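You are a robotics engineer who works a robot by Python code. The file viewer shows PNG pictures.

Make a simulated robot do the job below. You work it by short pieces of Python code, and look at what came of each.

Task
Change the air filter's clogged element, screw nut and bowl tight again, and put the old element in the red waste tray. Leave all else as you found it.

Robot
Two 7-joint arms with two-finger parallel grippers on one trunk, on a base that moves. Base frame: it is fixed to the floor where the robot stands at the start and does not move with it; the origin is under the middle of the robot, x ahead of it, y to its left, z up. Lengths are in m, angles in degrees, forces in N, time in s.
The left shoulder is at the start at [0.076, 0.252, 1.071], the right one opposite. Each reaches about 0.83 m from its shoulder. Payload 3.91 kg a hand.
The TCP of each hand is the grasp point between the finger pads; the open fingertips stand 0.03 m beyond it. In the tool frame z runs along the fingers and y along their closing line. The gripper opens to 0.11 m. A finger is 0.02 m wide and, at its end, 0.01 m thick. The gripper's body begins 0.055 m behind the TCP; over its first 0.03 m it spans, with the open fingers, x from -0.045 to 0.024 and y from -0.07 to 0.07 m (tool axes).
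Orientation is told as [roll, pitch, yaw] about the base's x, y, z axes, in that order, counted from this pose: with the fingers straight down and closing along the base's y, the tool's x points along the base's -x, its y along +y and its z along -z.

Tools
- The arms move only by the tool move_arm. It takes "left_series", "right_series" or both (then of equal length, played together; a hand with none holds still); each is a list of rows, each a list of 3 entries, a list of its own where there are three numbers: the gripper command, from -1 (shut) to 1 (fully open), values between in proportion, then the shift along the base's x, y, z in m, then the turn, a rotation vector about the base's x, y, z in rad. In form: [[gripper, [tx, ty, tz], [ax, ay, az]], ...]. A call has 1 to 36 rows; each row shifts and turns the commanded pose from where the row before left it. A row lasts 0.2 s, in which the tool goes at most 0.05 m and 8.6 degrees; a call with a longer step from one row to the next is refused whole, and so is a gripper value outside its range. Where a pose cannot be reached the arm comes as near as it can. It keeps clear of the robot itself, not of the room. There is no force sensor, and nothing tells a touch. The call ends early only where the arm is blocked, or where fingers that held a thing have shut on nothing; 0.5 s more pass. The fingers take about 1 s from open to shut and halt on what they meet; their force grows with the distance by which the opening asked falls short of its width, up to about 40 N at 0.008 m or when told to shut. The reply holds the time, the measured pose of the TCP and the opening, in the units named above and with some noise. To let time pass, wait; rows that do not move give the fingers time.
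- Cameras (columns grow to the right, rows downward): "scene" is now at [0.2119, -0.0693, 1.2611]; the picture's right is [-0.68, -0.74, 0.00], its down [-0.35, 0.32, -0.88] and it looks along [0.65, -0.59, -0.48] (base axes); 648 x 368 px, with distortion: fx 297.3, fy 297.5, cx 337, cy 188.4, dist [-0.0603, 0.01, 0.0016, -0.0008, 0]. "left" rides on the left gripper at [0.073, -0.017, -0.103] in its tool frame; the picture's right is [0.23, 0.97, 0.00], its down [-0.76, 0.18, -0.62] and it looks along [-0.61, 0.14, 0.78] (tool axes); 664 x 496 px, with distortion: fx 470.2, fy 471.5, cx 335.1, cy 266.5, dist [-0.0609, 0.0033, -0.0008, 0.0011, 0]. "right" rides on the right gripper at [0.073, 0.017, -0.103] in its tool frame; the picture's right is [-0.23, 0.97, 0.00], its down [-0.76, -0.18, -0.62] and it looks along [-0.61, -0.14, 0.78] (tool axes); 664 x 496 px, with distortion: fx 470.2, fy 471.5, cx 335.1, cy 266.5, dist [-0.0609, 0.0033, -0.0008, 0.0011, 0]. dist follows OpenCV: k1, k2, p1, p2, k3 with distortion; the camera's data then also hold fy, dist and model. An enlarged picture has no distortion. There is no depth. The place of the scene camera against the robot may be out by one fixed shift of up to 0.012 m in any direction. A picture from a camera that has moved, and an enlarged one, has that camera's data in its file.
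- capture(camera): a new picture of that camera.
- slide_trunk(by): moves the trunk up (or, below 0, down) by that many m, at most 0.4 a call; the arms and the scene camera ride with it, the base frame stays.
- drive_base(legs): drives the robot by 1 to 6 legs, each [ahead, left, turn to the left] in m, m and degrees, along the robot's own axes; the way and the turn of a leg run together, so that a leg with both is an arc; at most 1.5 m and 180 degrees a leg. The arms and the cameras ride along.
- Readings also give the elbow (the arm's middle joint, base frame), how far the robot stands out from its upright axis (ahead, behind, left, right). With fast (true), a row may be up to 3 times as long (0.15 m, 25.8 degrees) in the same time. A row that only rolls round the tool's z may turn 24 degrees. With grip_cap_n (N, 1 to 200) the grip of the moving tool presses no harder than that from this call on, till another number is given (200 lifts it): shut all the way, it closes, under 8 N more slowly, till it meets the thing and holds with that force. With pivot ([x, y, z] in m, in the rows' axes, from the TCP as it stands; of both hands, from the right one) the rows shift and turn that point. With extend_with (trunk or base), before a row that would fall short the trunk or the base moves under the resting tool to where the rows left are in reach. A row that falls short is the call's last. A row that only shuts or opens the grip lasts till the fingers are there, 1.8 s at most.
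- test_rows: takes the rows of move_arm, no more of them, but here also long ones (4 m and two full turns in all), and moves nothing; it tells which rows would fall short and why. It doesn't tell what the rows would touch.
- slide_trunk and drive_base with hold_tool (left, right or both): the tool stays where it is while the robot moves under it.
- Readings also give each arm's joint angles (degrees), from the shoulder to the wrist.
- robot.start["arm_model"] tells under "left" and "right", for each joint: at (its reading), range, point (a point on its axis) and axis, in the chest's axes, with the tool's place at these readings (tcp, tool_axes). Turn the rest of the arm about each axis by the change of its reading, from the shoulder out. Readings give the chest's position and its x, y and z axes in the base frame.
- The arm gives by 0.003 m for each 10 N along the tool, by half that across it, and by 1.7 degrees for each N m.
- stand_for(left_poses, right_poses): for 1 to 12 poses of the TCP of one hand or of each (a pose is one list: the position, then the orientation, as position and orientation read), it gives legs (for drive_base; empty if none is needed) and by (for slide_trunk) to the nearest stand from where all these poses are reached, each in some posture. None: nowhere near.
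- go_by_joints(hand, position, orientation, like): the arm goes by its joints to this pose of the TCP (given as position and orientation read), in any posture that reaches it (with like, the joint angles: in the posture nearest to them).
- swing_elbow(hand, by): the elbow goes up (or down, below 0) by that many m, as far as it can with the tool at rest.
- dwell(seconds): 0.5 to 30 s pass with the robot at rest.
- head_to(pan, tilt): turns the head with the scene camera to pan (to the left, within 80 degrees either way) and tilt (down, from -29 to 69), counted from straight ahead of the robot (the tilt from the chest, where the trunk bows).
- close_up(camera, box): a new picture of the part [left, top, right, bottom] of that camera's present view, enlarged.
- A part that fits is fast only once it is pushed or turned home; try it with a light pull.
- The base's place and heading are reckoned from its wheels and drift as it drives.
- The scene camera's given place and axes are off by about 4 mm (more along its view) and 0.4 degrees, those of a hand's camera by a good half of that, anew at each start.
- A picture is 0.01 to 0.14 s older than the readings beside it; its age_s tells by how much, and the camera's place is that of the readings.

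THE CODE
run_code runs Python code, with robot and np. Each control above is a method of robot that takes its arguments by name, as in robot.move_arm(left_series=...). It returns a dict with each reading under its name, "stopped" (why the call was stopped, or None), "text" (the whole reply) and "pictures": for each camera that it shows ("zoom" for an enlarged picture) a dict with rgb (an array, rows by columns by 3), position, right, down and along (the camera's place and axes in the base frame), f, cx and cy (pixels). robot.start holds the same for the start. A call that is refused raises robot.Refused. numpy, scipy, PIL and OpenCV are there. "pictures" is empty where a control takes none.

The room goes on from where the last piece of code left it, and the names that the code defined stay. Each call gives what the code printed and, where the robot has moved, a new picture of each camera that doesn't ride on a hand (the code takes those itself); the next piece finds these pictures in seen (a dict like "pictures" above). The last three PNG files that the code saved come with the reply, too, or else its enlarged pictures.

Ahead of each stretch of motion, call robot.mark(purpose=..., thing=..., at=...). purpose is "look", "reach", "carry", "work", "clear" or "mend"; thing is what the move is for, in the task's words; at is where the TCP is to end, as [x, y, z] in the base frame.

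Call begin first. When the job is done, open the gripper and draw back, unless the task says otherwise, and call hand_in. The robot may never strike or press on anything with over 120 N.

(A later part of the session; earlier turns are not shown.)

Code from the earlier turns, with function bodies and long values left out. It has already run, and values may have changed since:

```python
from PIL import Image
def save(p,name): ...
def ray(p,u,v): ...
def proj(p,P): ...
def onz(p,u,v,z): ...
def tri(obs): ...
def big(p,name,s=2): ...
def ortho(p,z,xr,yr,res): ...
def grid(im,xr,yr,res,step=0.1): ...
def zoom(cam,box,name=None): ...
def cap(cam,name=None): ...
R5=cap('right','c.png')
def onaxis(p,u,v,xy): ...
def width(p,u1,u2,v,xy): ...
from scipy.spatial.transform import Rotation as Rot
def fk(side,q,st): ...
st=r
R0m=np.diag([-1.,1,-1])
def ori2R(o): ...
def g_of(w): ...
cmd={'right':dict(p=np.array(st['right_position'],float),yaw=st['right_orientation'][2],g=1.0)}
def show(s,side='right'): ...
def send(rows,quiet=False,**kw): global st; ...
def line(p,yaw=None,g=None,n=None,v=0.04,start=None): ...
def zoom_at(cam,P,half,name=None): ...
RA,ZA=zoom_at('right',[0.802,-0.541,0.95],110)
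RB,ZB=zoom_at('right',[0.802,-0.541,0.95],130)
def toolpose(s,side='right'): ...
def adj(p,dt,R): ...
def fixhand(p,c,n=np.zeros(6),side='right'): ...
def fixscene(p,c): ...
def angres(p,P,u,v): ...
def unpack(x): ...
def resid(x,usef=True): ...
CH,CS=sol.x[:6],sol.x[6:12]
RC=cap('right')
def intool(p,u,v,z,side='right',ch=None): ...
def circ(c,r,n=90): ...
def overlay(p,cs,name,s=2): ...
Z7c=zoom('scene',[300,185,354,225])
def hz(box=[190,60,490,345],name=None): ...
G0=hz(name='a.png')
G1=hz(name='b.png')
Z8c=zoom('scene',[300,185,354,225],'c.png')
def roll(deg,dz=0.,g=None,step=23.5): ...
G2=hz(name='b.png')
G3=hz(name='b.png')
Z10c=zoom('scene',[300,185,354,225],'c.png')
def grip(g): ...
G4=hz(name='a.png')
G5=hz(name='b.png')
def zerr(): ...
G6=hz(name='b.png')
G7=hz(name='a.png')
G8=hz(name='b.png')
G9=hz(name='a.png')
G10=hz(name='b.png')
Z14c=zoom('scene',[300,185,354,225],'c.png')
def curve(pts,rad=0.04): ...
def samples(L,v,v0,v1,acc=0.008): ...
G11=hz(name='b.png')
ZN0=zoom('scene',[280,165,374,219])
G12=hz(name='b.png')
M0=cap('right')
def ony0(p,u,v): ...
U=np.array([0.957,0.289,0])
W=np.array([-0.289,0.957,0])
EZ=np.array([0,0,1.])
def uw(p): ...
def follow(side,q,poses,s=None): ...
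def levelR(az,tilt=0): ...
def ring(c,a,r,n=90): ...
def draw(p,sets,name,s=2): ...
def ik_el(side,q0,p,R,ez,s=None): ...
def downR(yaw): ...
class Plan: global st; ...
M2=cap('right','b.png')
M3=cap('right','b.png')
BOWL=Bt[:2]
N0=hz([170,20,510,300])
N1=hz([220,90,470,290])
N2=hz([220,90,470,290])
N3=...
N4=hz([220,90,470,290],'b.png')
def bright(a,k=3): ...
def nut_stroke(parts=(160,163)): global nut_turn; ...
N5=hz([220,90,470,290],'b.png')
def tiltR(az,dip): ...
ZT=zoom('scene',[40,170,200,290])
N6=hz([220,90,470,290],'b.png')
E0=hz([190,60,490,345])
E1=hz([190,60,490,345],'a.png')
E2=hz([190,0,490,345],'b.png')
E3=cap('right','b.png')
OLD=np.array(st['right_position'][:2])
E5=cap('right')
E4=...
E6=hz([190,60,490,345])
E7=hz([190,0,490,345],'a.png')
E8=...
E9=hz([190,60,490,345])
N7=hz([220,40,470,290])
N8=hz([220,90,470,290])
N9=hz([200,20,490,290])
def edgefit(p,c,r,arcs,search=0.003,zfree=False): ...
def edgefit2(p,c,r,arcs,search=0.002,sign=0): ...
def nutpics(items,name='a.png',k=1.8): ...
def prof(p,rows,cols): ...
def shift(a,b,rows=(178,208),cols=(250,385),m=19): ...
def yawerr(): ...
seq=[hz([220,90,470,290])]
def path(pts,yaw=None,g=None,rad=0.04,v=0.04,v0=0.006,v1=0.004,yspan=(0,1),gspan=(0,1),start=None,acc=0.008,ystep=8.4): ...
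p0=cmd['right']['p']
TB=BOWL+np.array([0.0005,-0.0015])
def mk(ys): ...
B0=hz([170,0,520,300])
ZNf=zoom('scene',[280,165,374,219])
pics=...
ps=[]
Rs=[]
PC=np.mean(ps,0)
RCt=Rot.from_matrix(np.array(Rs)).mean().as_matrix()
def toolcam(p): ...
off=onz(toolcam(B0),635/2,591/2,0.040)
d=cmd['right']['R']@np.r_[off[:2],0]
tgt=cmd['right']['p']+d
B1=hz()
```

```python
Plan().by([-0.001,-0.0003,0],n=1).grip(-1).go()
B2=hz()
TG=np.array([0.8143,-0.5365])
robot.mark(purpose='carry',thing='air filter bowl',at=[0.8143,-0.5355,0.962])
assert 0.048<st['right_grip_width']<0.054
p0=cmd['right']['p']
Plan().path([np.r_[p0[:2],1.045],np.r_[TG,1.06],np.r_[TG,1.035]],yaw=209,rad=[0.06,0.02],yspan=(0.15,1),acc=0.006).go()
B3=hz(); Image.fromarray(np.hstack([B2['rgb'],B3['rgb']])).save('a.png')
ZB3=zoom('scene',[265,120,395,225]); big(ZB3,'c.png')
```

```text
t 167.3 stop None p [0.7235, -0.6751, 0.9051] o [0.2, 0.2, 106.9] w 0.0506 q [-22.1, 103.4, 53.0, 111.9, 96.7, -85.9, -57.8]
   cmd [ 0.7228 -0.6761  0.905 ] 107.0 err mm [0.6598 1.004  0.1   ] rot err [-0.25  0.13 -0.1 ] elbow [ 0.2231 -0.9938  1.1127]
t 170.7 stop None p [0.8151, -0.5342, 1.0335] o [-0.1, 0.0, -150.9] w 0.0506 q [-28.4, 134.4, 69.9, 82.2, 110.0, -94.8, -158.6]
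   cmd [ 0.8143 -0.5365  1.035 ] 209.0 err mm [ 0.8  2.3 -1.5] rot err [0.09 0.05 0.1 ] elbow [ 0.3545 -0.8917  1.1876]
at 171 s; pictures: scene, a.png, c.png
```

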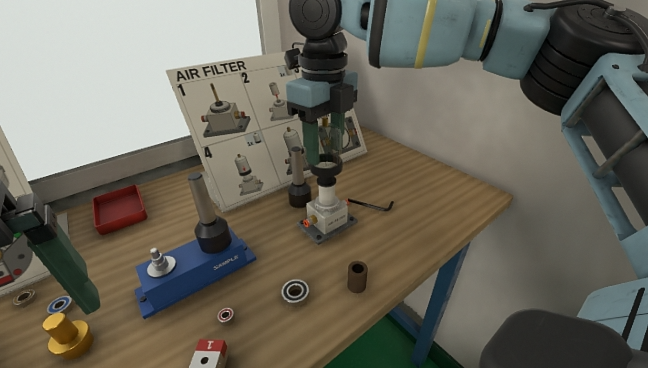

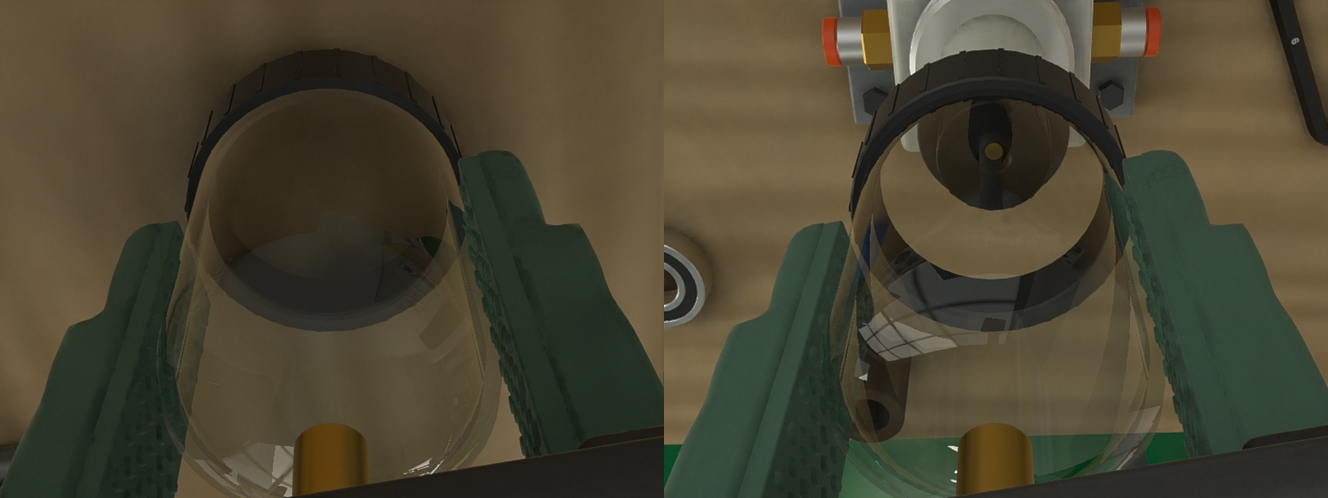

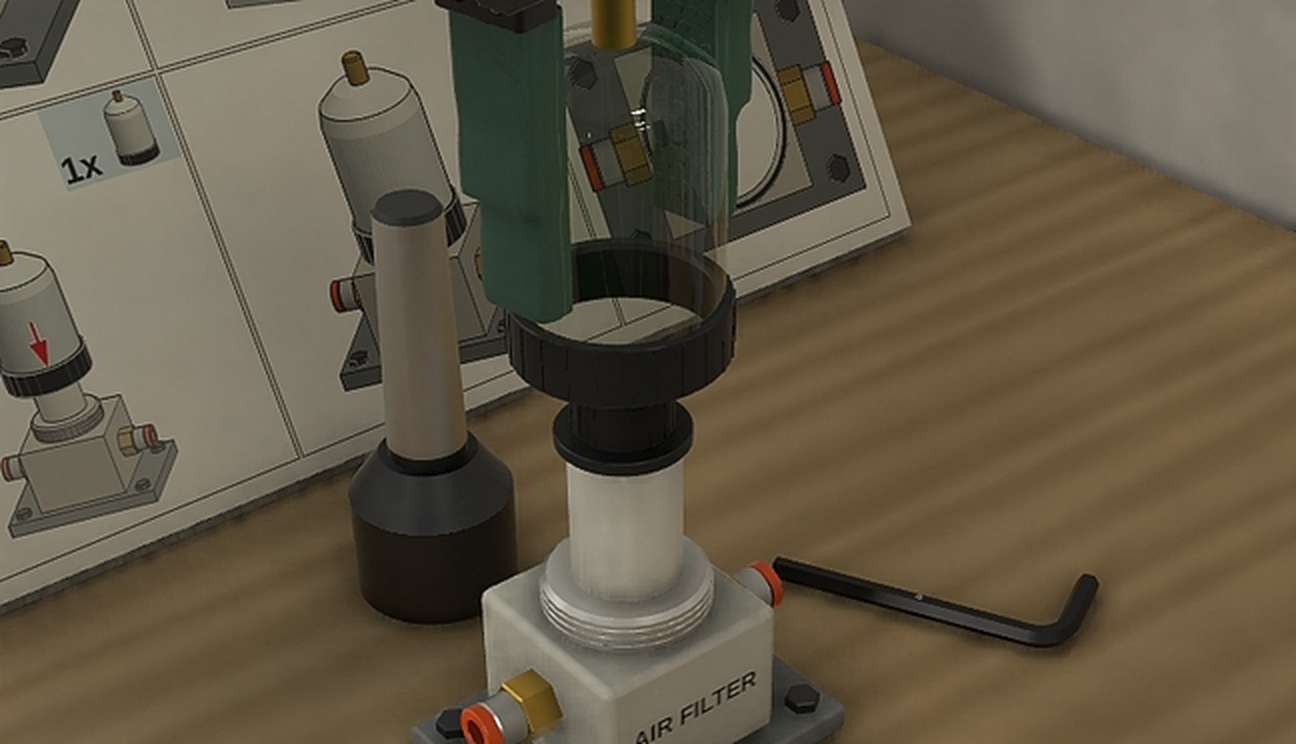

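```python
TG=TG+np.array([0.0008,-0.0002])
Plan().path([np.r_[TG,0.969]],v=0.018,acc=0.004).go()
B4=hz(); ZB4=zoom('scene',[300,185,354,225])
q=toolcam(B4); zt=st['right_position'][2]
def fitT(p,c,r,arcs,search=0.003,sign=0):
    return edgefit2(toolcam(p),np.array(c,float),r,arcs,search,sign)
for nm,p,zT,zb in (('G6',G6,0.9587,0.0535),('now',B4,0.969,0.0535)):
    cb=fitT(p,[0,0,zb],0.028,[(-50,50)],sign=-1); cn=fitT(p,[0,0,zT-0.9675],0.013,[(120,240)],sign=-1)
    print(nm,cb*1000,cn*1000,(cb-cn)[:2]*1000)
overlay(q,[(cb,0.028),(cn,0.013),(np.r_[cn[:2],0.969-0.9112],0.0212)],'a.png')
Image.fromarray(np.hstack([Z14c['rgb'],ZB4['rgb']])).save('c.png')
```

```text
t 172.4 stop None p [0.8154, -0.5334, 0.9683] o [-0.1, -0.2, -151.0] w 0.0506 q [-33.1, 132.6, 67.0, 86.5, 107.1, -87.3, -156.9]
   cmd [ 0.8151 -0.5367  0.969 ] 209.0 err mm [ 0.3  3.3 -0.7] rot err [-0.01  0.22 -0.  ] elbow [ 0.3586 -0.9021  1.1644]
G6 [-0.8 -0.5 53.5] [-1.3 -0.9 -8.8] [0.5 0.4]
now [-1.5 -0.6 53.5] [-2.3 -0.8  1.5] [0.8 0.2]
at 172 s; pictures: scene, a.png, c.png
```

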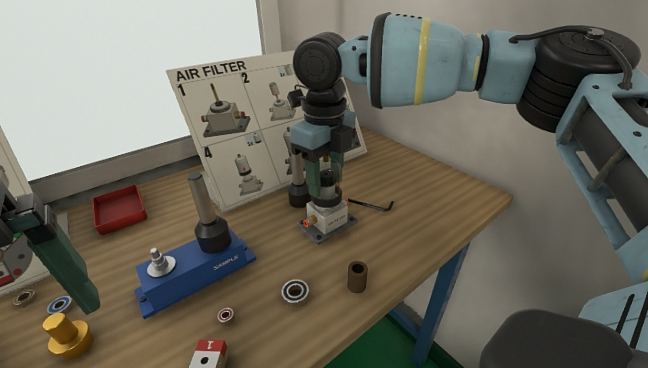

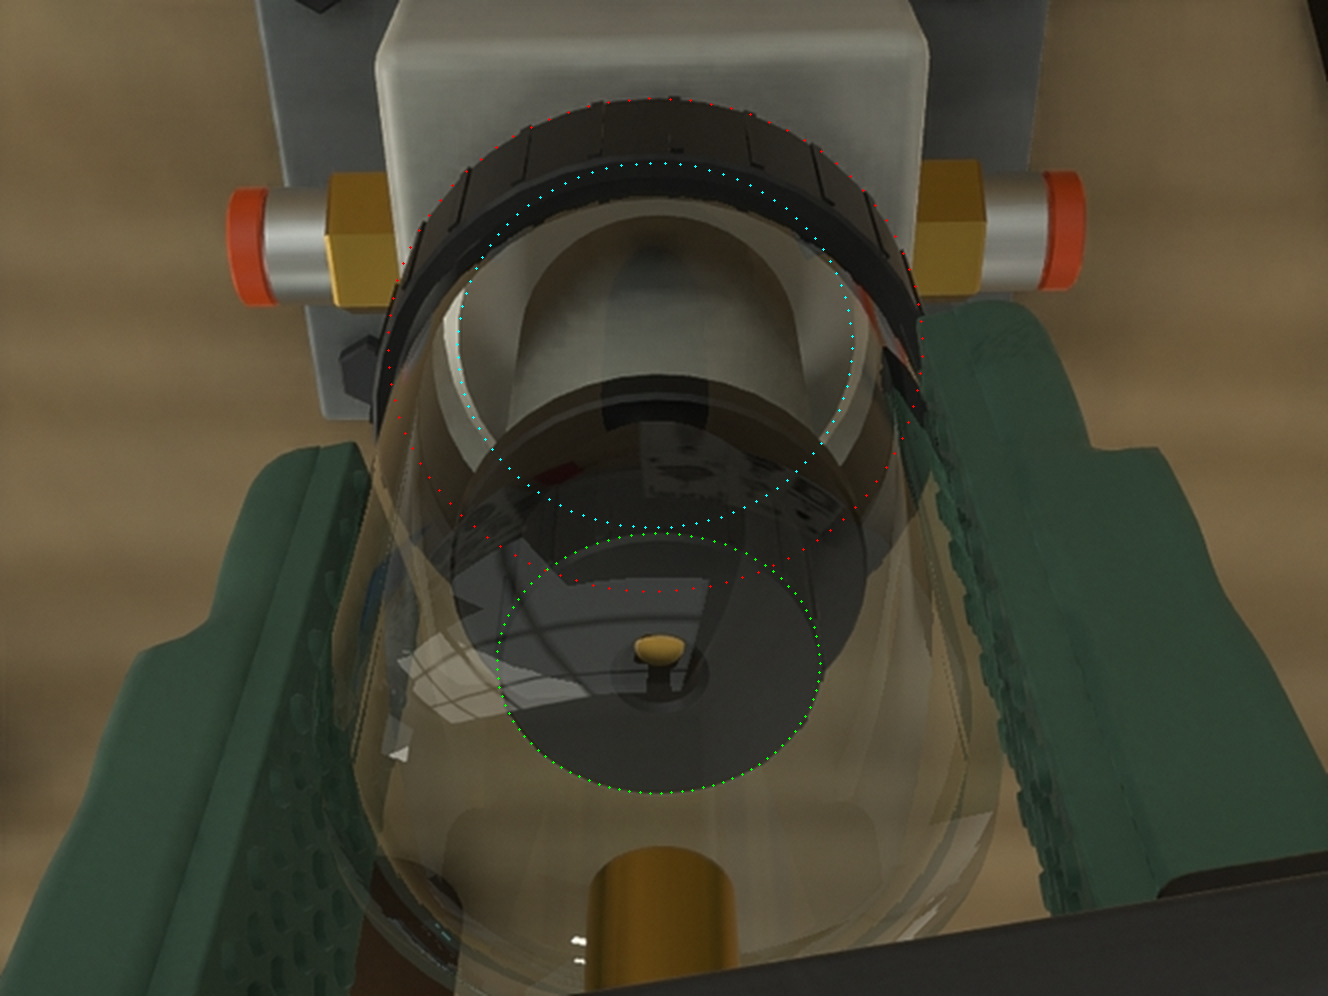

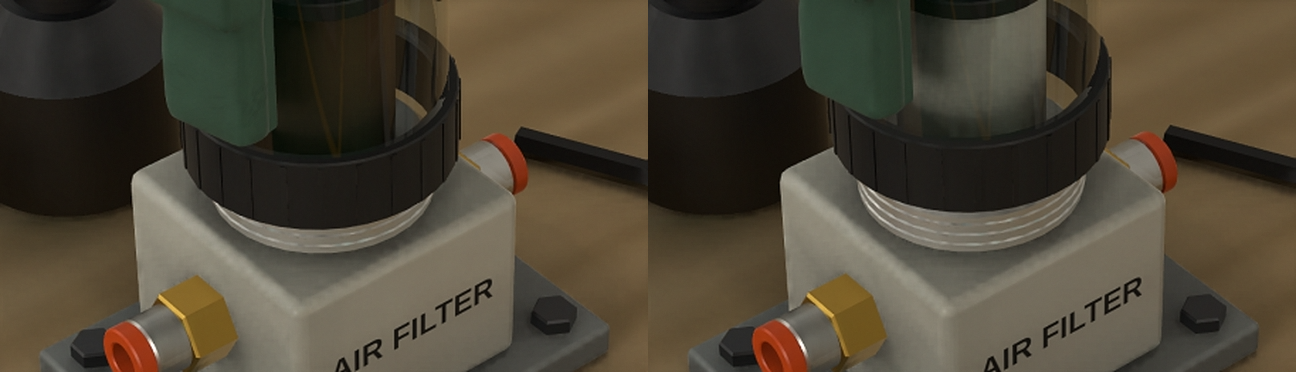

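```python
robot.mark(purpose='work',thing='air filter bowl',at=[0.8143,-0.5358,0.9535])
TG=TG+np.array([-0.0002,0])
Plan().line(np.r_[TG,0.9595],n=4).go()
B5=hz(); ZB5=zoom('scene',[300,185,354,225])
if st['right_position'][2]<0.9645:
    TG2=np.array([0.8142,-0.5368])
    Plan().roll(-321,-0.0017,dxy=TG2-TG).go(); bowl_in=321
B6=hz(); ZB6=zoom('scene',[300,185,354,225])
Image.fromarray(np.hstack([B5['rgb'],B6['rgb']])).save('a.png'); Image.fromarray(np.hstack([ZB5['rgb'],ZB6['rgb']])).save('c.png')
```

```text
t 173.5 stop None p [0.8152, -0.5344, 0.9618] o [0.0, 0.0, -151.1] w 0.0506 q [-33.6, 132.5, 66.7, 86.7, 106.7, -86.5, -156.8]
   cmd [ 0.8149 -0.5367  0.9595] 209.0 err mm [0.3 2.3 2.3] rot err [ 0.  -0.  -0.1] elbow [ 0.3568 -0.8995  1.16  ]
t 176.8 stop None p [0.8144, -0.5347, 0.9605] o [0.0, 0.1, -111.8] w 0.0506 q [-15.1, 144.5, 32.9, 87.0, 128.4, -68.5, 154.8]
   cmd [ 0.8142 -0.5368  0.9578] -112.0 err mm [0.2 2.1 2.7] rot err [ 0.09 -0.04  0.2 ] elbow [ 0.3533 -0.8541  1.2439]
at 177 s; pictures: scene, a.png, c.png
```

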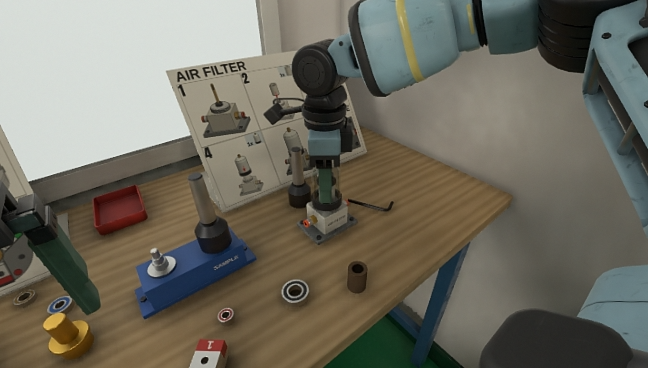

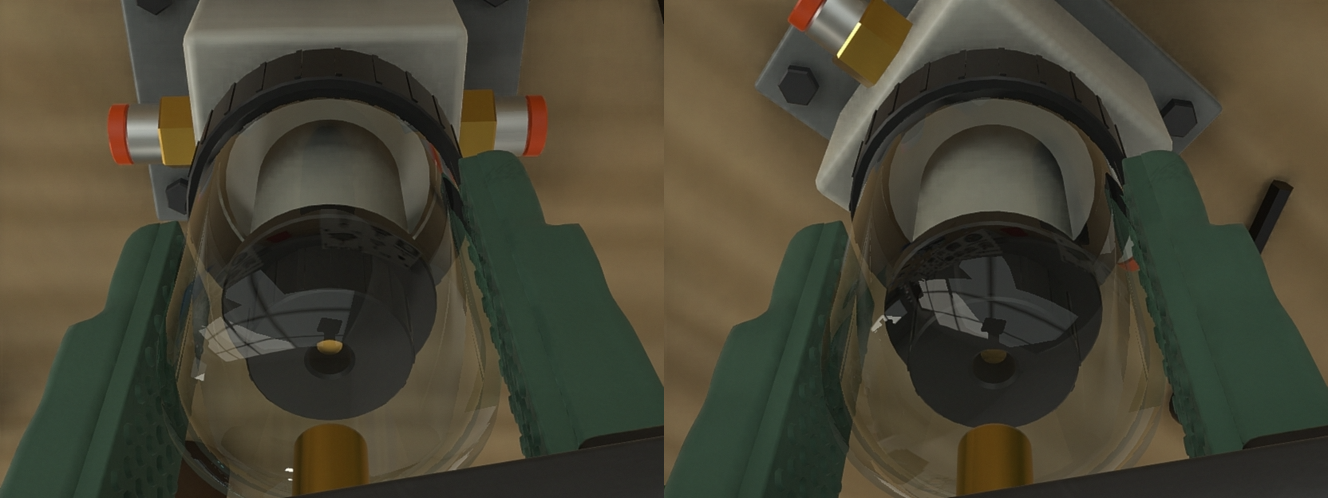

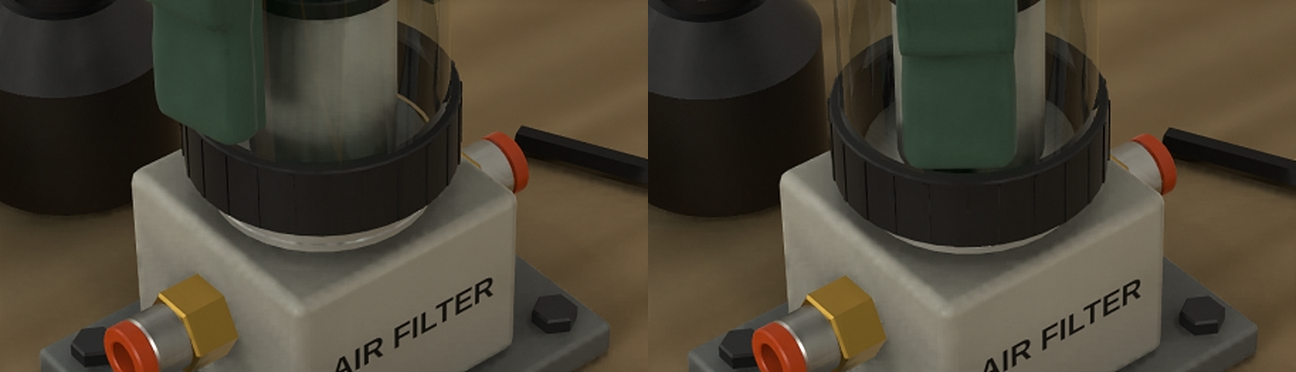

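```python
Plan().by([0,0,0.0012],n=1).grip(0.22).roll(321,-0.0002).grip(-1).roll(-321,-0.0028).go(); bowl_in+=321
ZB7=zoom('scene',[300,185,354,225])
Plan().grip(0.22).roll(321,0.0003).grip(-1).go()
B8=hz()
Plan().roll(-282,-0.0024).go(); bowl_in+=282
B9=hz(); ZB9=zoom('scene',[300,185,354,225])
Image.fromarray(np.hstack([B8['rgb'],B9['rgb']])).save('a.png'); Image.fromarray(np.vstack([np.hstack([ZB7['rgb'],ZB9['rgb']]),np.hstack([Z10c['rgb'],Z8c['rgb']])])).save('c.png')
```

```text
t 184.1 stop None p [0.8139, -0.5357, 0.9574] o [0.1, 0.2, -112.1] w 0.0505 q [-20.0, 139.2, 42.9, 87.5, 120.1, -73.6, 159.3]
   cmd [ 0.8142 -0.5368  0.956 ] -112.0 err mm [-0.3  1.1  1.4] rot err [ 0.15 -0.17 -0.1 ] elbow [ 0.3536 -0.8768  1.2173]
t 188.7 stop None p [0.8151, -0.5347, 0.9567] o [0.1, -0.1, -150.9] w 0.0511 q [-37.4, 131.6, 71.5, 87.1, 103.7, -88.4, -156.0]
   cmd [ 0.8142 -0.5368  0.9563] 209.0 err mm [0.9 2.1 0.4] rot err [-0.14  0.04  0.1 ] elbow [ 0.362  -0.9041  1.1484]
t 191.5 stop None p [0.8128, -0.5351, 0.955] o [0.0, -0.1, -73.0] w 0.0511 q [-22.3, 137.7, 46.7, 87.7, 117.2, -75.5, 121.7]
   cmd [ 0.8142 -0.5368  0.9539] -73.0 err mm [-1.4  1.7  1.1] rot err [-0.1  -0.03 -0.  ] elbow [ 0.3559 -0.8835  1.208 ]
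at 192 s; pictures: scene, a.png, c.png
```

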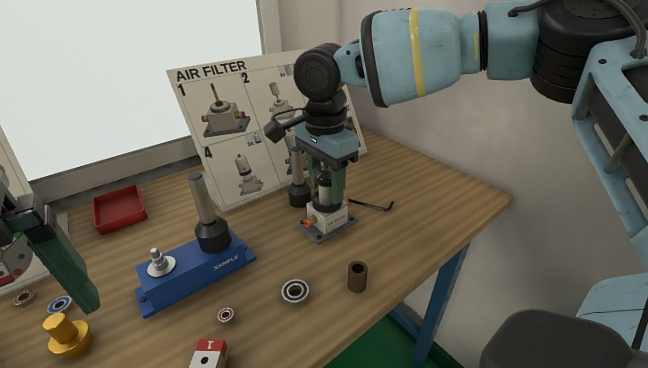

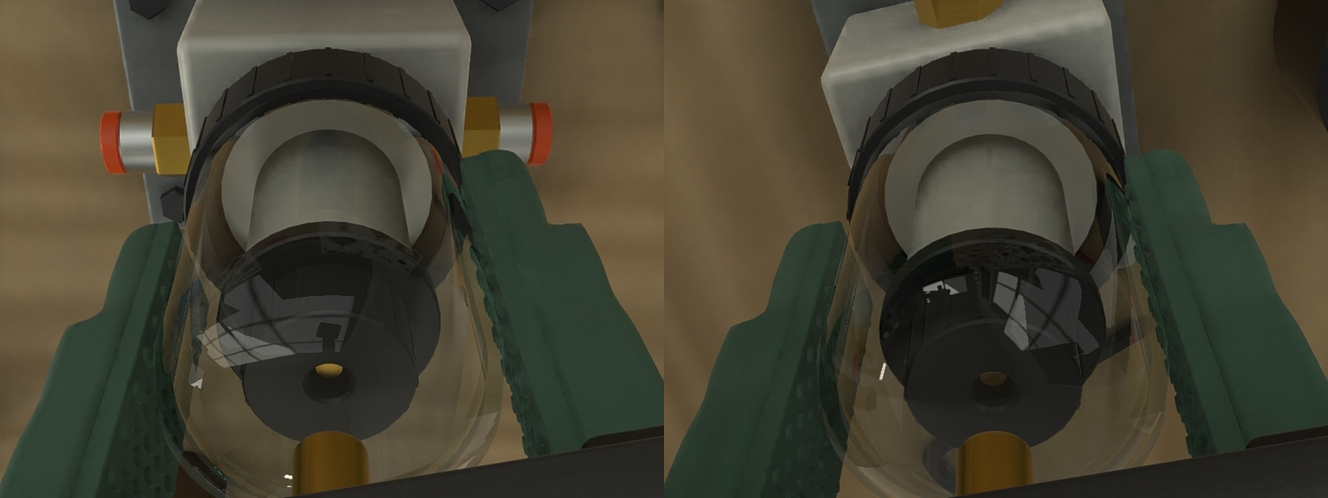

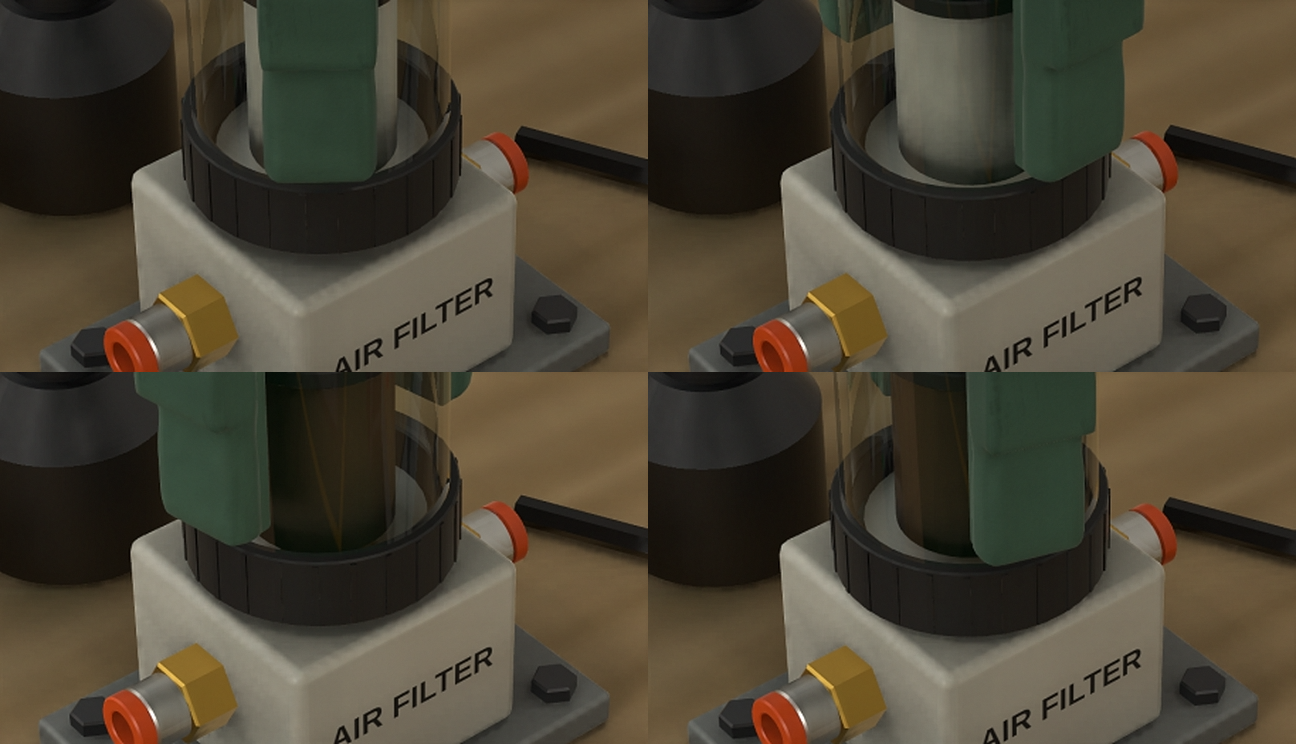

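```python
Plan().grip(0.22).roll(211,0.0006).grip(-1).go()
Bb=hz()
bs=lambda a,b: shift(a,b,rows=(54,74),cols=(240,415),m=19)
Plan().roll(-141,-0.0013).go(); bowl_in+=141
seq=[hz()]; print(bowl_in,'shift',bs(Bb,seq[-1]))
if yawerr()<1.2 and abs(bs(Bb,seq[-1]))<=2:
    for k in range(6):
        Plan().roll(-12,-0.0001,step=6).go(); bowl_in+=12
        seq.append(hz()); s_=bs(seq[-2],seq[-1]); print(bowl_in,'shift',s_,'lag',yawerr())
        if yawerr()>1.6 or abs(s_)>2 or st['stopped']: break
Image.fromarray(np.vstack([bright(n['rgb'][20:150,170:490],2) for n in [Bb]+seq[-2:]])).resize((960,1170)).save('a.png')
ZBf=zoom('scene',[300,185,354,225]); Image.fromarray(np.hstack([Z7c['rgb'],ZBf['rgb']])).save('c.png')
```

```text
t 195.2 stop None p [0.8125, -0.5353, 0.9555] o [-0.1, 0.2, 137.9] w 0.0507 q [-34.9, 131.9, 67.7, 87.8, 105.3, -86.2, -85.0]
   cmd [ 0.8142 -0.5368  0.9545] 138.0 err mm [-1.7  1.5  1. ] rot err [-0.06 -0.22 -0.1 ] elbow [ 0.3577 -0.9016  1.1562]
t 196.8 stop None p [0.8149, -0.5354, 0.954] o [0.0, 0.2, -2.9] w 0.0507 q [-27.6, 135.0, 55.4, 87.1, 112.2, -80.3, 53.3]
   cmd [ 0.8142 -0.5368  0.9532] -3.0 err mm [0.7 1.4 0.8] rot err [0.01 0.2  0.1 ] elbow [ 0.3587 -0.895   1.1852]
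1065 shift 0
t 197.6 stop None p [0.8149, -0.5356, 0.9539] o [-0.1, 0.2, -14.8] w 0.0507 q [-26.7, 135.3, 53.9, 87.2, 113.0, -79.4, 64.9]
   cmd [ 0.8142 -0.5368  0.9531] -15.0 err mm [0.7 1.2 0.8] rot err [-0.05  0.22  0.2 ] elbow [ 0.3571 -0.8951  1.1897]
1077 shift 0 lag 0.19999999999998863
t 198.3 stop None p [0.8137, -0.5363, 0.9541] o [0.0, 0.2, -24.9] w 0.0513 q [-26.4, 135.4, 53.5, 87.5, 113.2, -79.2, 75.0]
   cmd [ 0.8142 -0.5368  0.953 ] -27.0 err mm [-0.5  0.5  1.1] rot err [0.09 0.18 2.1 ] elbow [ 0.3561 -0.8905  1.1898]
1089 shift -12 lag 2.0999999999999943
at 198 s; pictures: scene, a.png, c.png
```

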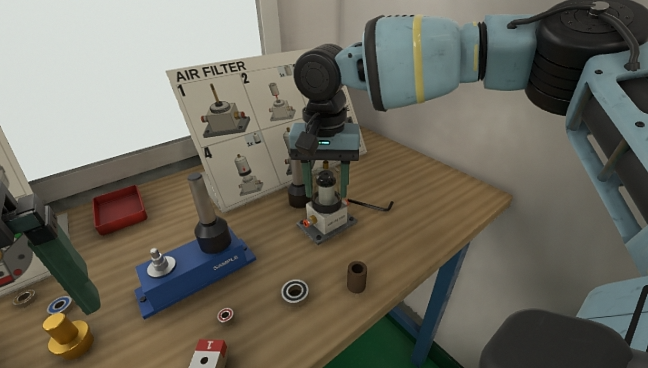

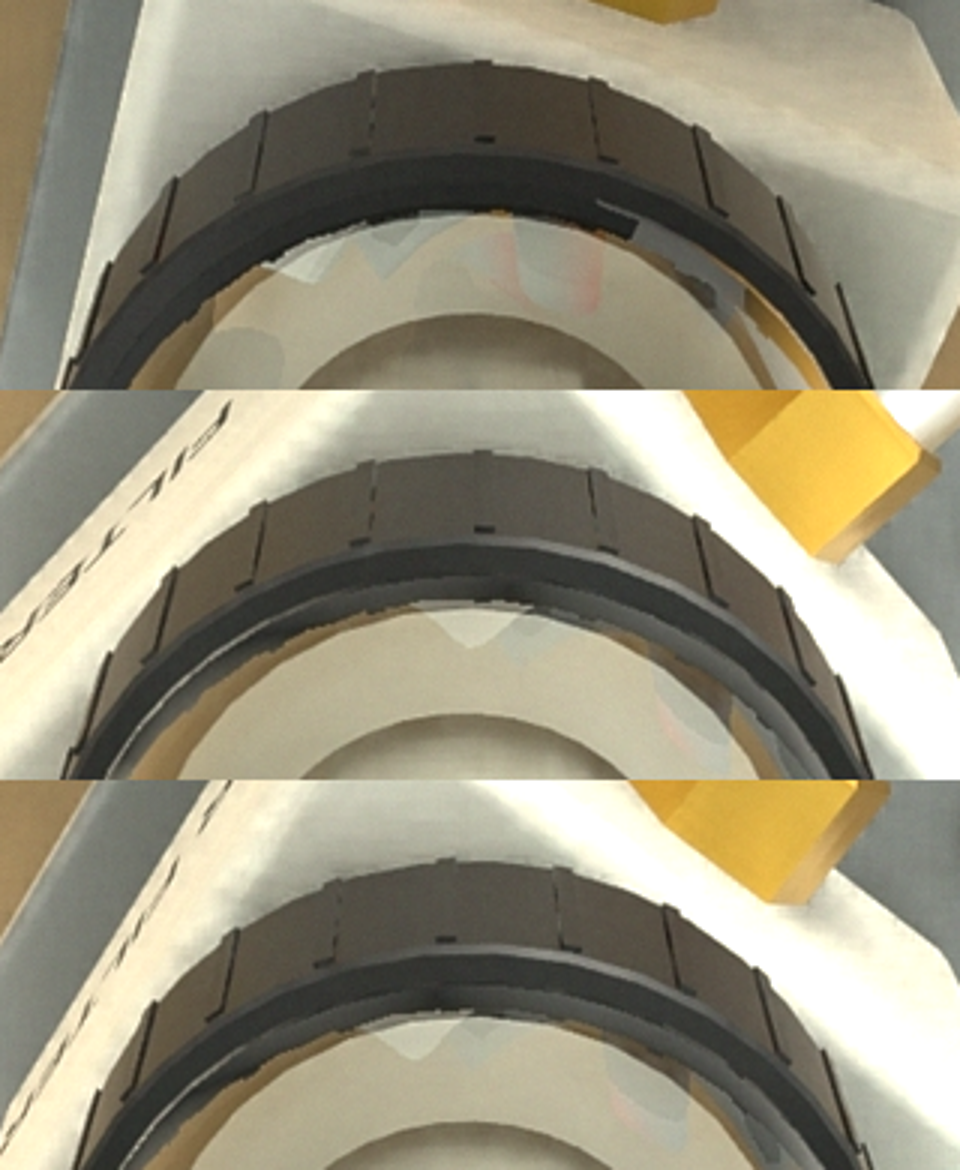

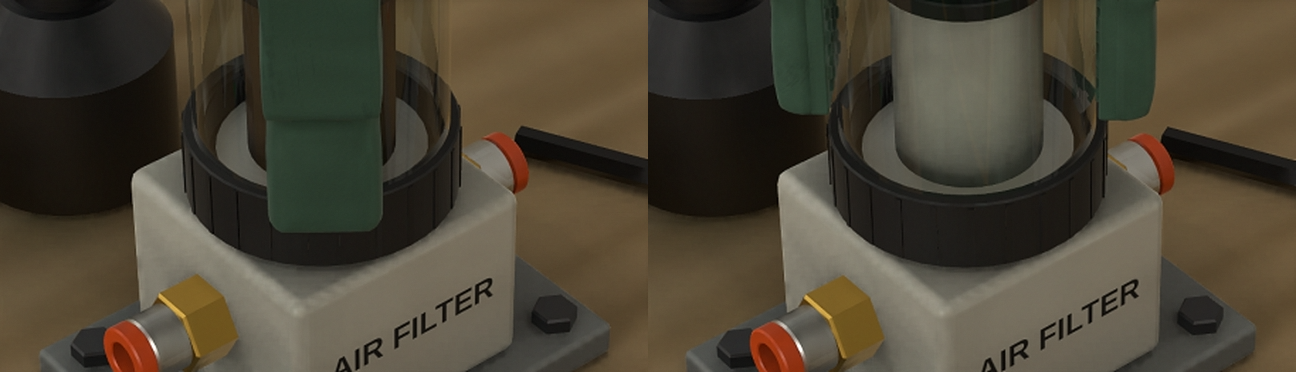

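```python
y0=st['right_orientation'][2]
Plan().roll(-5,0,step=2.5).go(); seq.append(hz()); s_=bs(seq[-2],seq[-1]); print('hand turned',st['right_orientation'][2]-y0,'slip deg',s_/2.6,'lag',yawerr())
if abs(s_/2.6-(st['right_orientation'][2]-y0))<1.5:
    RH=0.40*U-0.83*W+1.10*EZ
    robot.mark(purpose='clear',thing='air filter bowl',at=RH.tolist())
    p0=cmd['right']['p']
    P=Plan().grip(0.4).path([np.r_[p0[:2],1.085],RH],yaw=16.8,rad=0.035,yspan=(0.4,1),v1=0.015)
    assert all(r_[0]>0.39 for r_ in P.rows); P.go()
ZF=zoom('scene',[270,152,390,248]); big(ZF,'a.png')
ZTc=fixscene(ZT,CS); b_=onz(ZTc,541/2,393/2,0.8515); print('tray rim',onaxis(ZTc,506/2,346/2,b_[:2]))
```

```text
t 199.1 stop None p [0.814, -0.5364, 0.954] o [-0.1, 0.2, -30.2] w 0.0513 q [-26.0, 135.6, 52.8, 87.4, 113.7, -78.8, 80.2]
   cmd [ 0.8142 -0.5368  0.953 ] -32.0 err mm [-0.2  0.4  1. ] rot err [0.02 0.22 1.8 ] elbow [ 0.3546 -0.8901  1.193 ]
hand turned -5.300000000000001 slip deg -4.615384615384615 lag 1.8000000000000114
t 202.3 stop None p [0.6223, -0.6763, 1.1023] o [-0.1, -0.2, 16.8] w 0.0772 q [6.0, 101.7, 62.4, 118.5, 118.7, -114.9, 43.5]
   cmd [ 0.6227 -0.6787  1.1   ] 16.8 err mm [-0.37  2.41  2.3 ] rot err [-0.04 -0.22 -0.  ] elbow [ 0.1845 -0.9918  1.1478]
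tray rim [ 0.9528 -0.1134  0.8725]
at 202 s; pictures: scene, a.png
```

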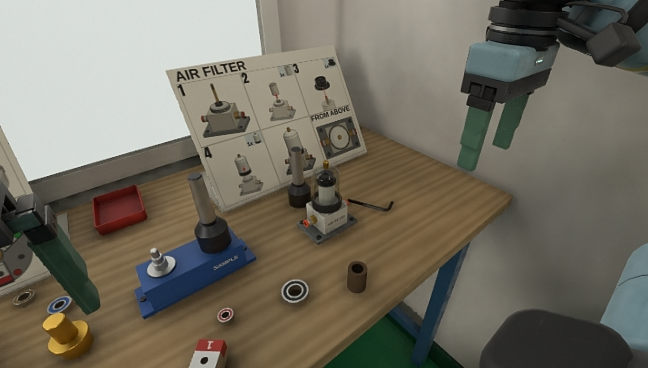

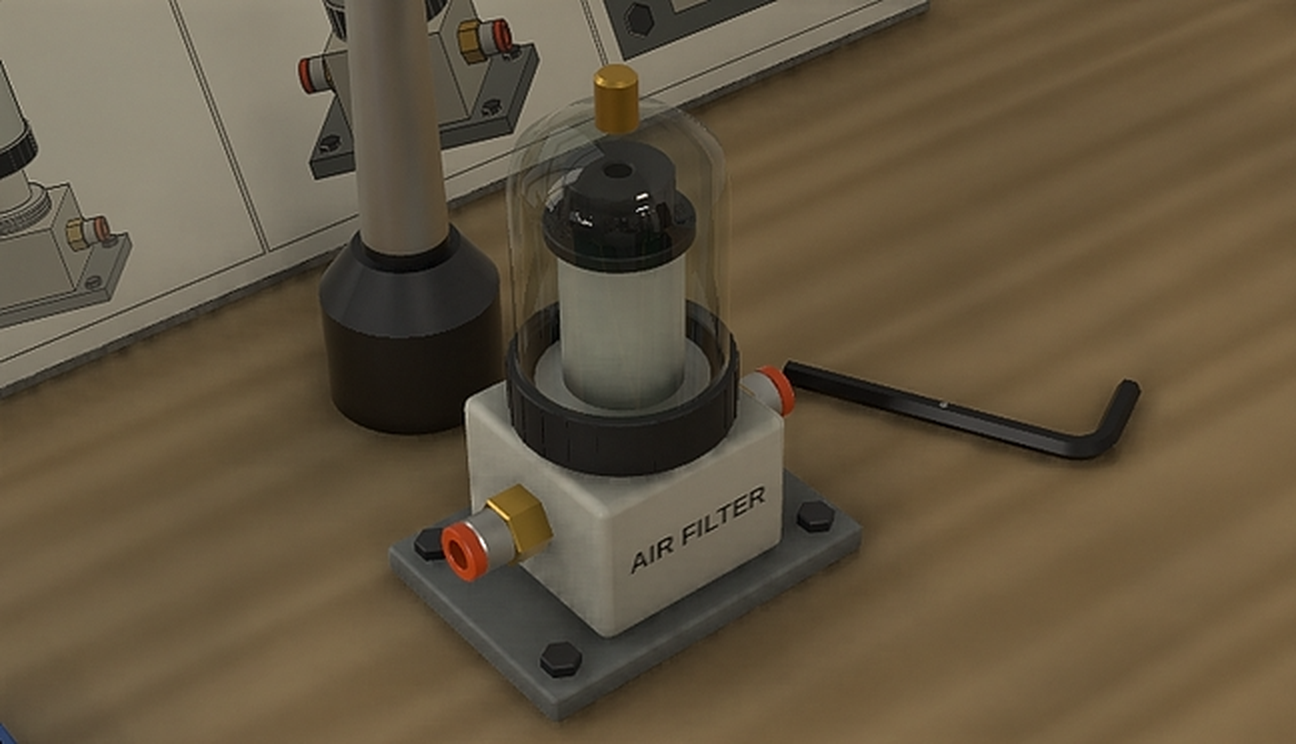

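```python
S7=fixscene(seen['scene'],CS)
ZO=zoom('scene',[325,250,395,300],'c.png')
overlay(fixscene(ZO,CS),[(np.r_[OLD,0.891],0.0147),(np.r_[OLD,0.851],0.0147)],'c.png')
tc=np.array([onz(ZTc,u/2,v/2,0.874) for u,v in [(487,177),(769,91),(819,243),(501,349)]]); TR=tc.mean(0); print([uw(c) for c in tc],TR,uw(TR))
print('knee',tri([(fixhand(E5,CH),1160/2,385/2),(fixhand(M3,CH),108,350)]))
for az,dip in ((-35,52),(-42,52),(-42,48)):
    R=tiltR(az,dip); g=np.r_[OLD,0.877]-0.018*R[:,2]
    P=Plan('left').pathR([g-0.11*R[:,2]+0.01*EZ,g-0.055*R[:,2]],R,g=0.1,rad=0.04,rspan=(0,0.85)).line(g,n=3).by([0,0,0.08])
    print(az,dip,g); P.test()
for dip in (52,48):
    R=tiltR(8,dip); g=np.r_[TR[:2]-0.008*U[:2],0.880]-0.018*R[:,2]; o=Rot.from_matrix(R@R0m.T).as_euler('xyz',degrees=True)
    print(robot.stand_for(left_poses=[np.r_[g,o].tolist(),np.r_[g+0.1*EZ-0.03*U,o].tolist()])['text'])
```

```text
[array([ 0.9876, -0.3884,  0.874 ]), array([ 0.9859, -0.4765,  0.874 ]), array([ 0.8715, -0.471 ,  0.874 ]), array([ 0.8759, -0.3829,  0.874 ])] [ 1.0151 -0.1425  0.874 ] [ 0.9302 -0.4297  0.874 ]
knee (array([ 0.222 , -0.2173,  0.4073]), [0.0050970623988155165, 0.005097062398815542])
-35 52 [ 0.6509 -0.5161  0.8912]
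18 rows; grip [0.93, 0.86, 0.79, 0.72, 0.65, 0.58, 0.52, 0.45, 0.38, 0.31, 0.24, 0.17, 0.1, 0.1, 0.1, 0.1, 0.1, 0.1]
left hand would fall short: row 18 (row 18: the arm would meet the robot's body; short by 0.03 m and 0.0 degrees; the last pose is in reach with the trunk moved by 0.05 m; with extend_with the robot looks for a place from which the rows are in reach)
-42 52 [ 0.6518 -0.5151  0.8912]
18 rows; grip [0.93, 0.86, 0.79, 0.72, 0.65, 0.58, 0.52, 0.45, 0.38, 0.31, 0.24, 0.17, 0.1, 0.1, 0.1, 0.1, 0.1, 0.1]
every row is in reach
-42 48 [ 0.651  -0.5144  0.8904]
18 rows; grip [0.93, 0.86, 0.79, 0.72, 0.65, 0.58, 0.52, 0.45, 0.38, 0.31, 0.24, 0.17, 0.1, 0.1, 0.1, 0.1, 0.1, 0.1]
every row is in reach
legs: [[0.225, 0.0, 0.0]]
by: 0.0
legs: [[0.15, -0.15, 0.0]]
by: 0.0
at 202 s; pictures: scene, c.png
```

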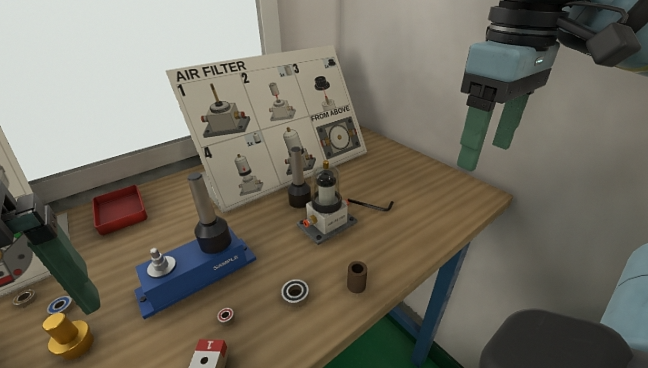

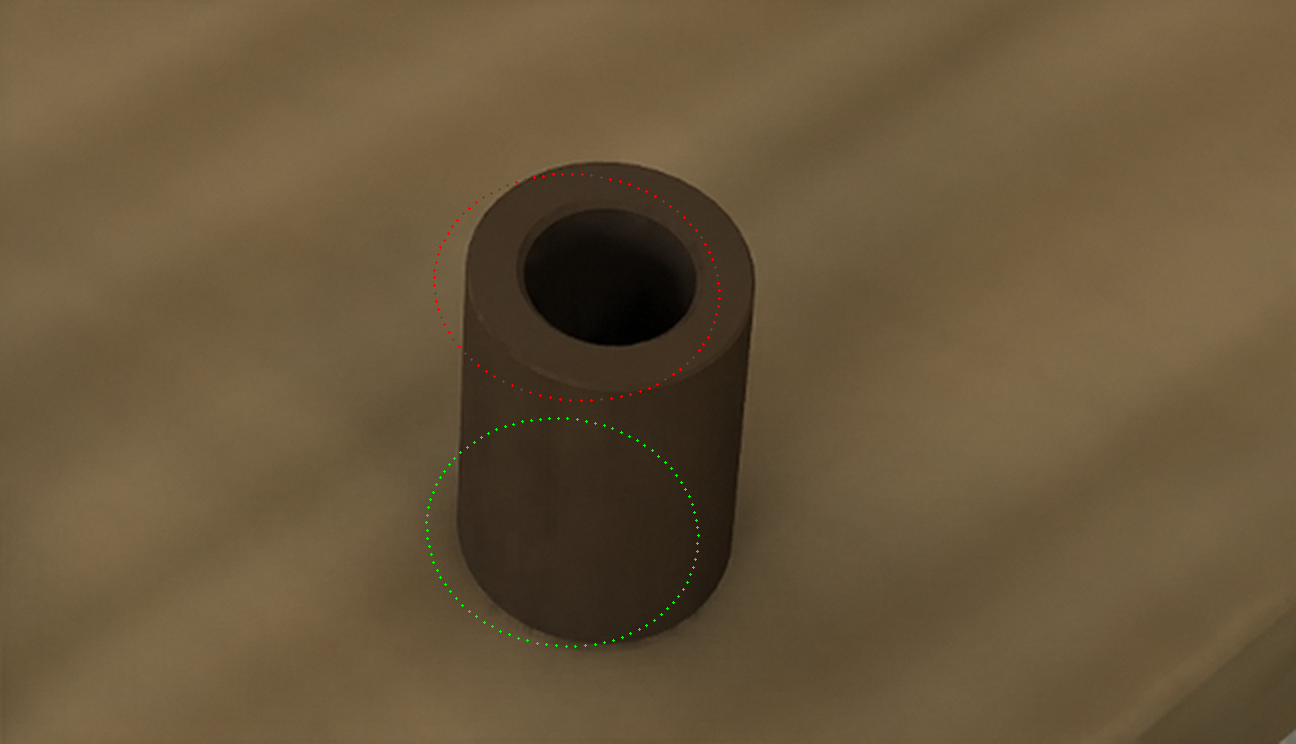

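```python
OLD=np.array([0.6593,-0.525]); RL=tiltR(-42,48); gL=np.r_[OLD,0.877]-0.017*RL[:,2]
robot.mark(purpose='reach',thing='old element',at=gL.tolist())
Plan('left').pathR([gL-0.11*RL[:,2]+0.01*EZ,gL-0.05*RL[:,2]],RL,g=0.05,rad=0.04,rspan=(0,0.85)).go()
L1=cap('left'); L1['st']=dict(st)
overlay(L1,[(np.r_[OLD,0.891],0.0147),(np.r_[OLD,0.851],0.0147)],'a.png')
```

```text
t 205.2 stop None p [0.6243, -0.4956, 0.9276] o [-0.3, -41.9, -42.1] w 0.0581 q [128.2, -8.0, -95.6, 100.5, -121.2, 57.6, -118.0]
   cmd [ 0.626  -0.495   0.9268] -39.2 err mm [-1.6835 -0.5983  0.8093] rot err [-0.1   0.22 -0.3 ] elbow [ 0.4567 -0.2451  1.1057]
at 205 s; pictures: scene, a.png
```

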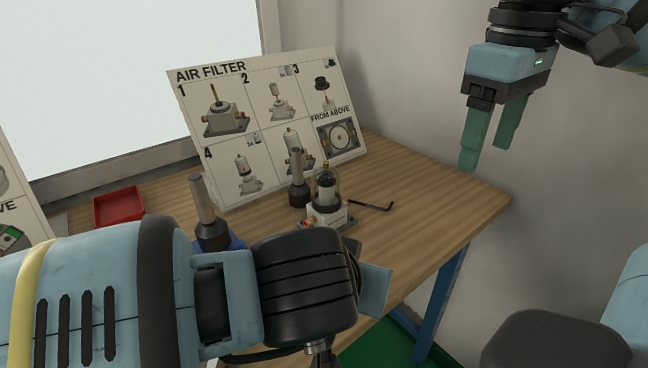

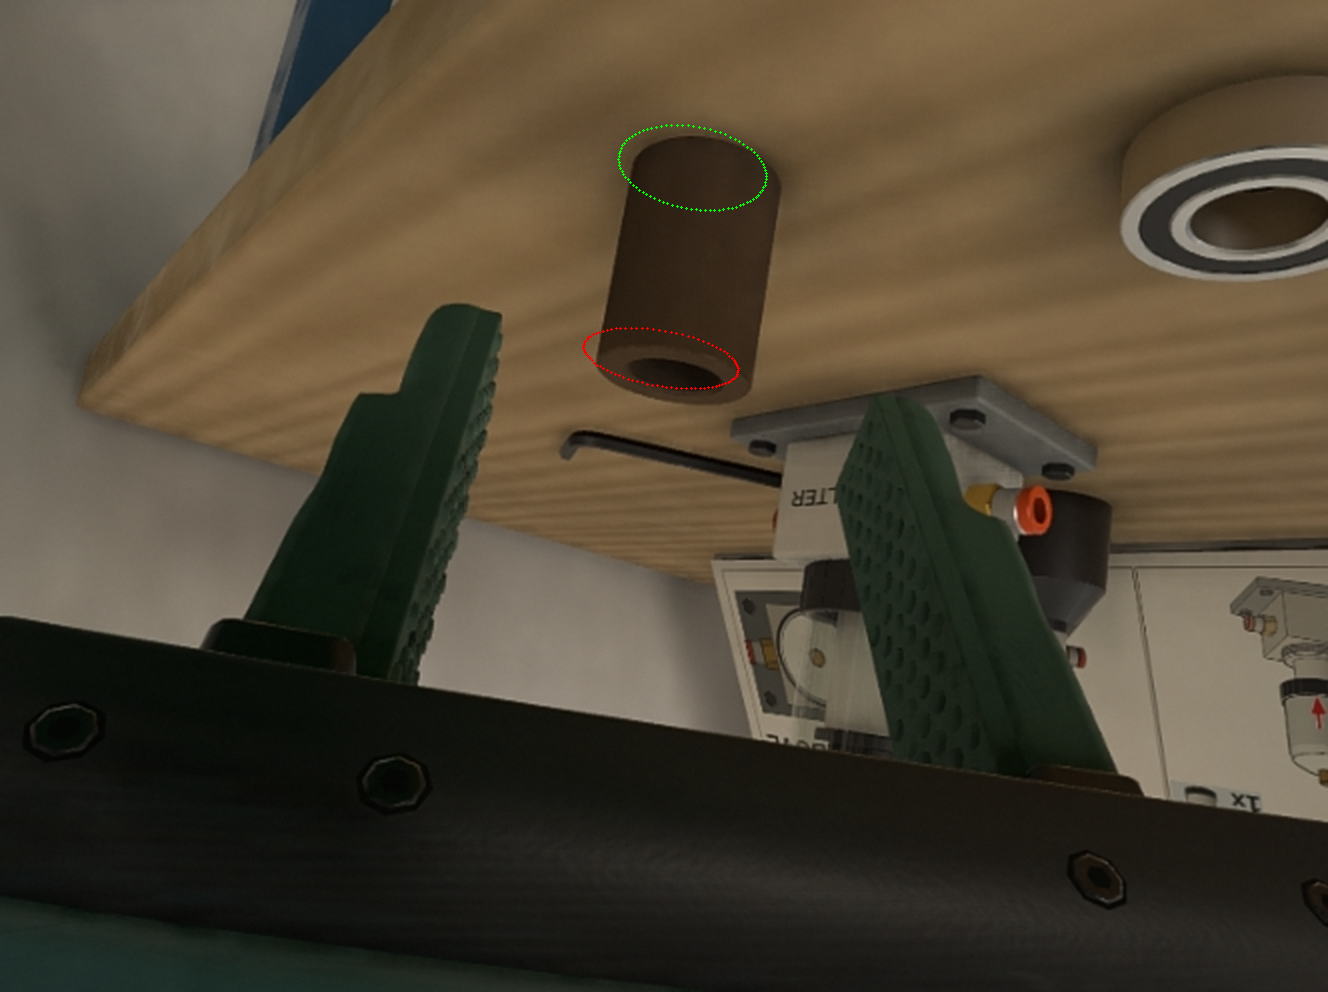

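```python
gL=gL+0.002*RL[:,1]+0.001*EZ
Plan('left').path([gL],g=-0.1,v=0.02).grip(-1).go(grip_cap_n=25)
L2=cap('left','a.png'); L2['st']=dict(st); ZGRASP=st['left_position'][2]
b_=onz(S7,213,241,0.893); print('driver',uw(b_),uw(onaxis(S7,195,177,b_[:2])))
b_=onz(S7,160,267,0.893); print('shaft',uw(b_),uw(onaxis(S7,153,250,b_[:2])))
print('chuck card corner',uw(onz(ZTc,346/2,595/2,0.852)),'filter card',uw(onz(S7,221,213,0.852)))
if 0.025<st['left_grip_width']<0.032:
    RT=tiltR(8,48); gT=np.r_[TR[:2]-0.005*U[:2],0.881]-0.017*RT[:,2]; print(gT)
    robot.mark(purpose='carry',thing='old element',at=gT.tolist())
    PRE=0.55*U-0.39*W+1.02*EZ
    P=Plan('left').pathR([gL+0.09*EZ,PRE],RT,rad=0.05,rspan=(0.3,1),v1=0.015).test()
    if 'every row' in robot.test_rows(left_series=P.rows)['text']: P.go()
    L3=cap('left','b.png')
```

```text
t 207.5 stop None p [0.6517, -0.5167, 0.8897] o [-0.3, -41.8, -41.7] w 0.0289 q [124.2, -12.5, -98.8, 91.2, -123.1, 53.7, -120.7]
   cmd [ 0.6522 -0.5159  0.8906] -39.2 err mm [-0.4848 -0.7978 -0.9335] rot err [-0.03  0.3   0.1 ] elbow [ 0.4524 -0.2704  1.0792]
driver [ 0.6742 -0.5453  0.893 ] [ 0.6736 -0.5488  1.0192]
shaft [ 0.6711 -0.4598  0.893 ] [ 0.6712 -0.4617  0.9289]
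chuck card corner [ 0.8157 -0.3328  0.852 ] filter card [ 0.7909 -0.5969  0.852 ]
[ 0.999  -0.1455  0.8936]
13 rows; grip [-1.0, -1.0, -1.0, -1.0, -1.0, -1.0, -1.0, -1.0, -1.0, -1.0, -1.0, -1.0, -1.0]
every row is in reach
t 210.7 stop None p [0.638, -0.2133, 1.0194] o [0.1, -41.8, 7.8] w 0.0289 q [140.8, 24.4, -92.1, 121.6, -114.0, 85.3, -89.4]
   cmd [ 0.6391 -0.2143  1.02  ] 10.8 err mm [-1.06  0.98 -0.6 ] rot err [ 0.05  0.21 -0.13] elbow [ 0.4263 -0.0634  1.1708]
at 211 s; pictures: scene, a.png, b.png
```

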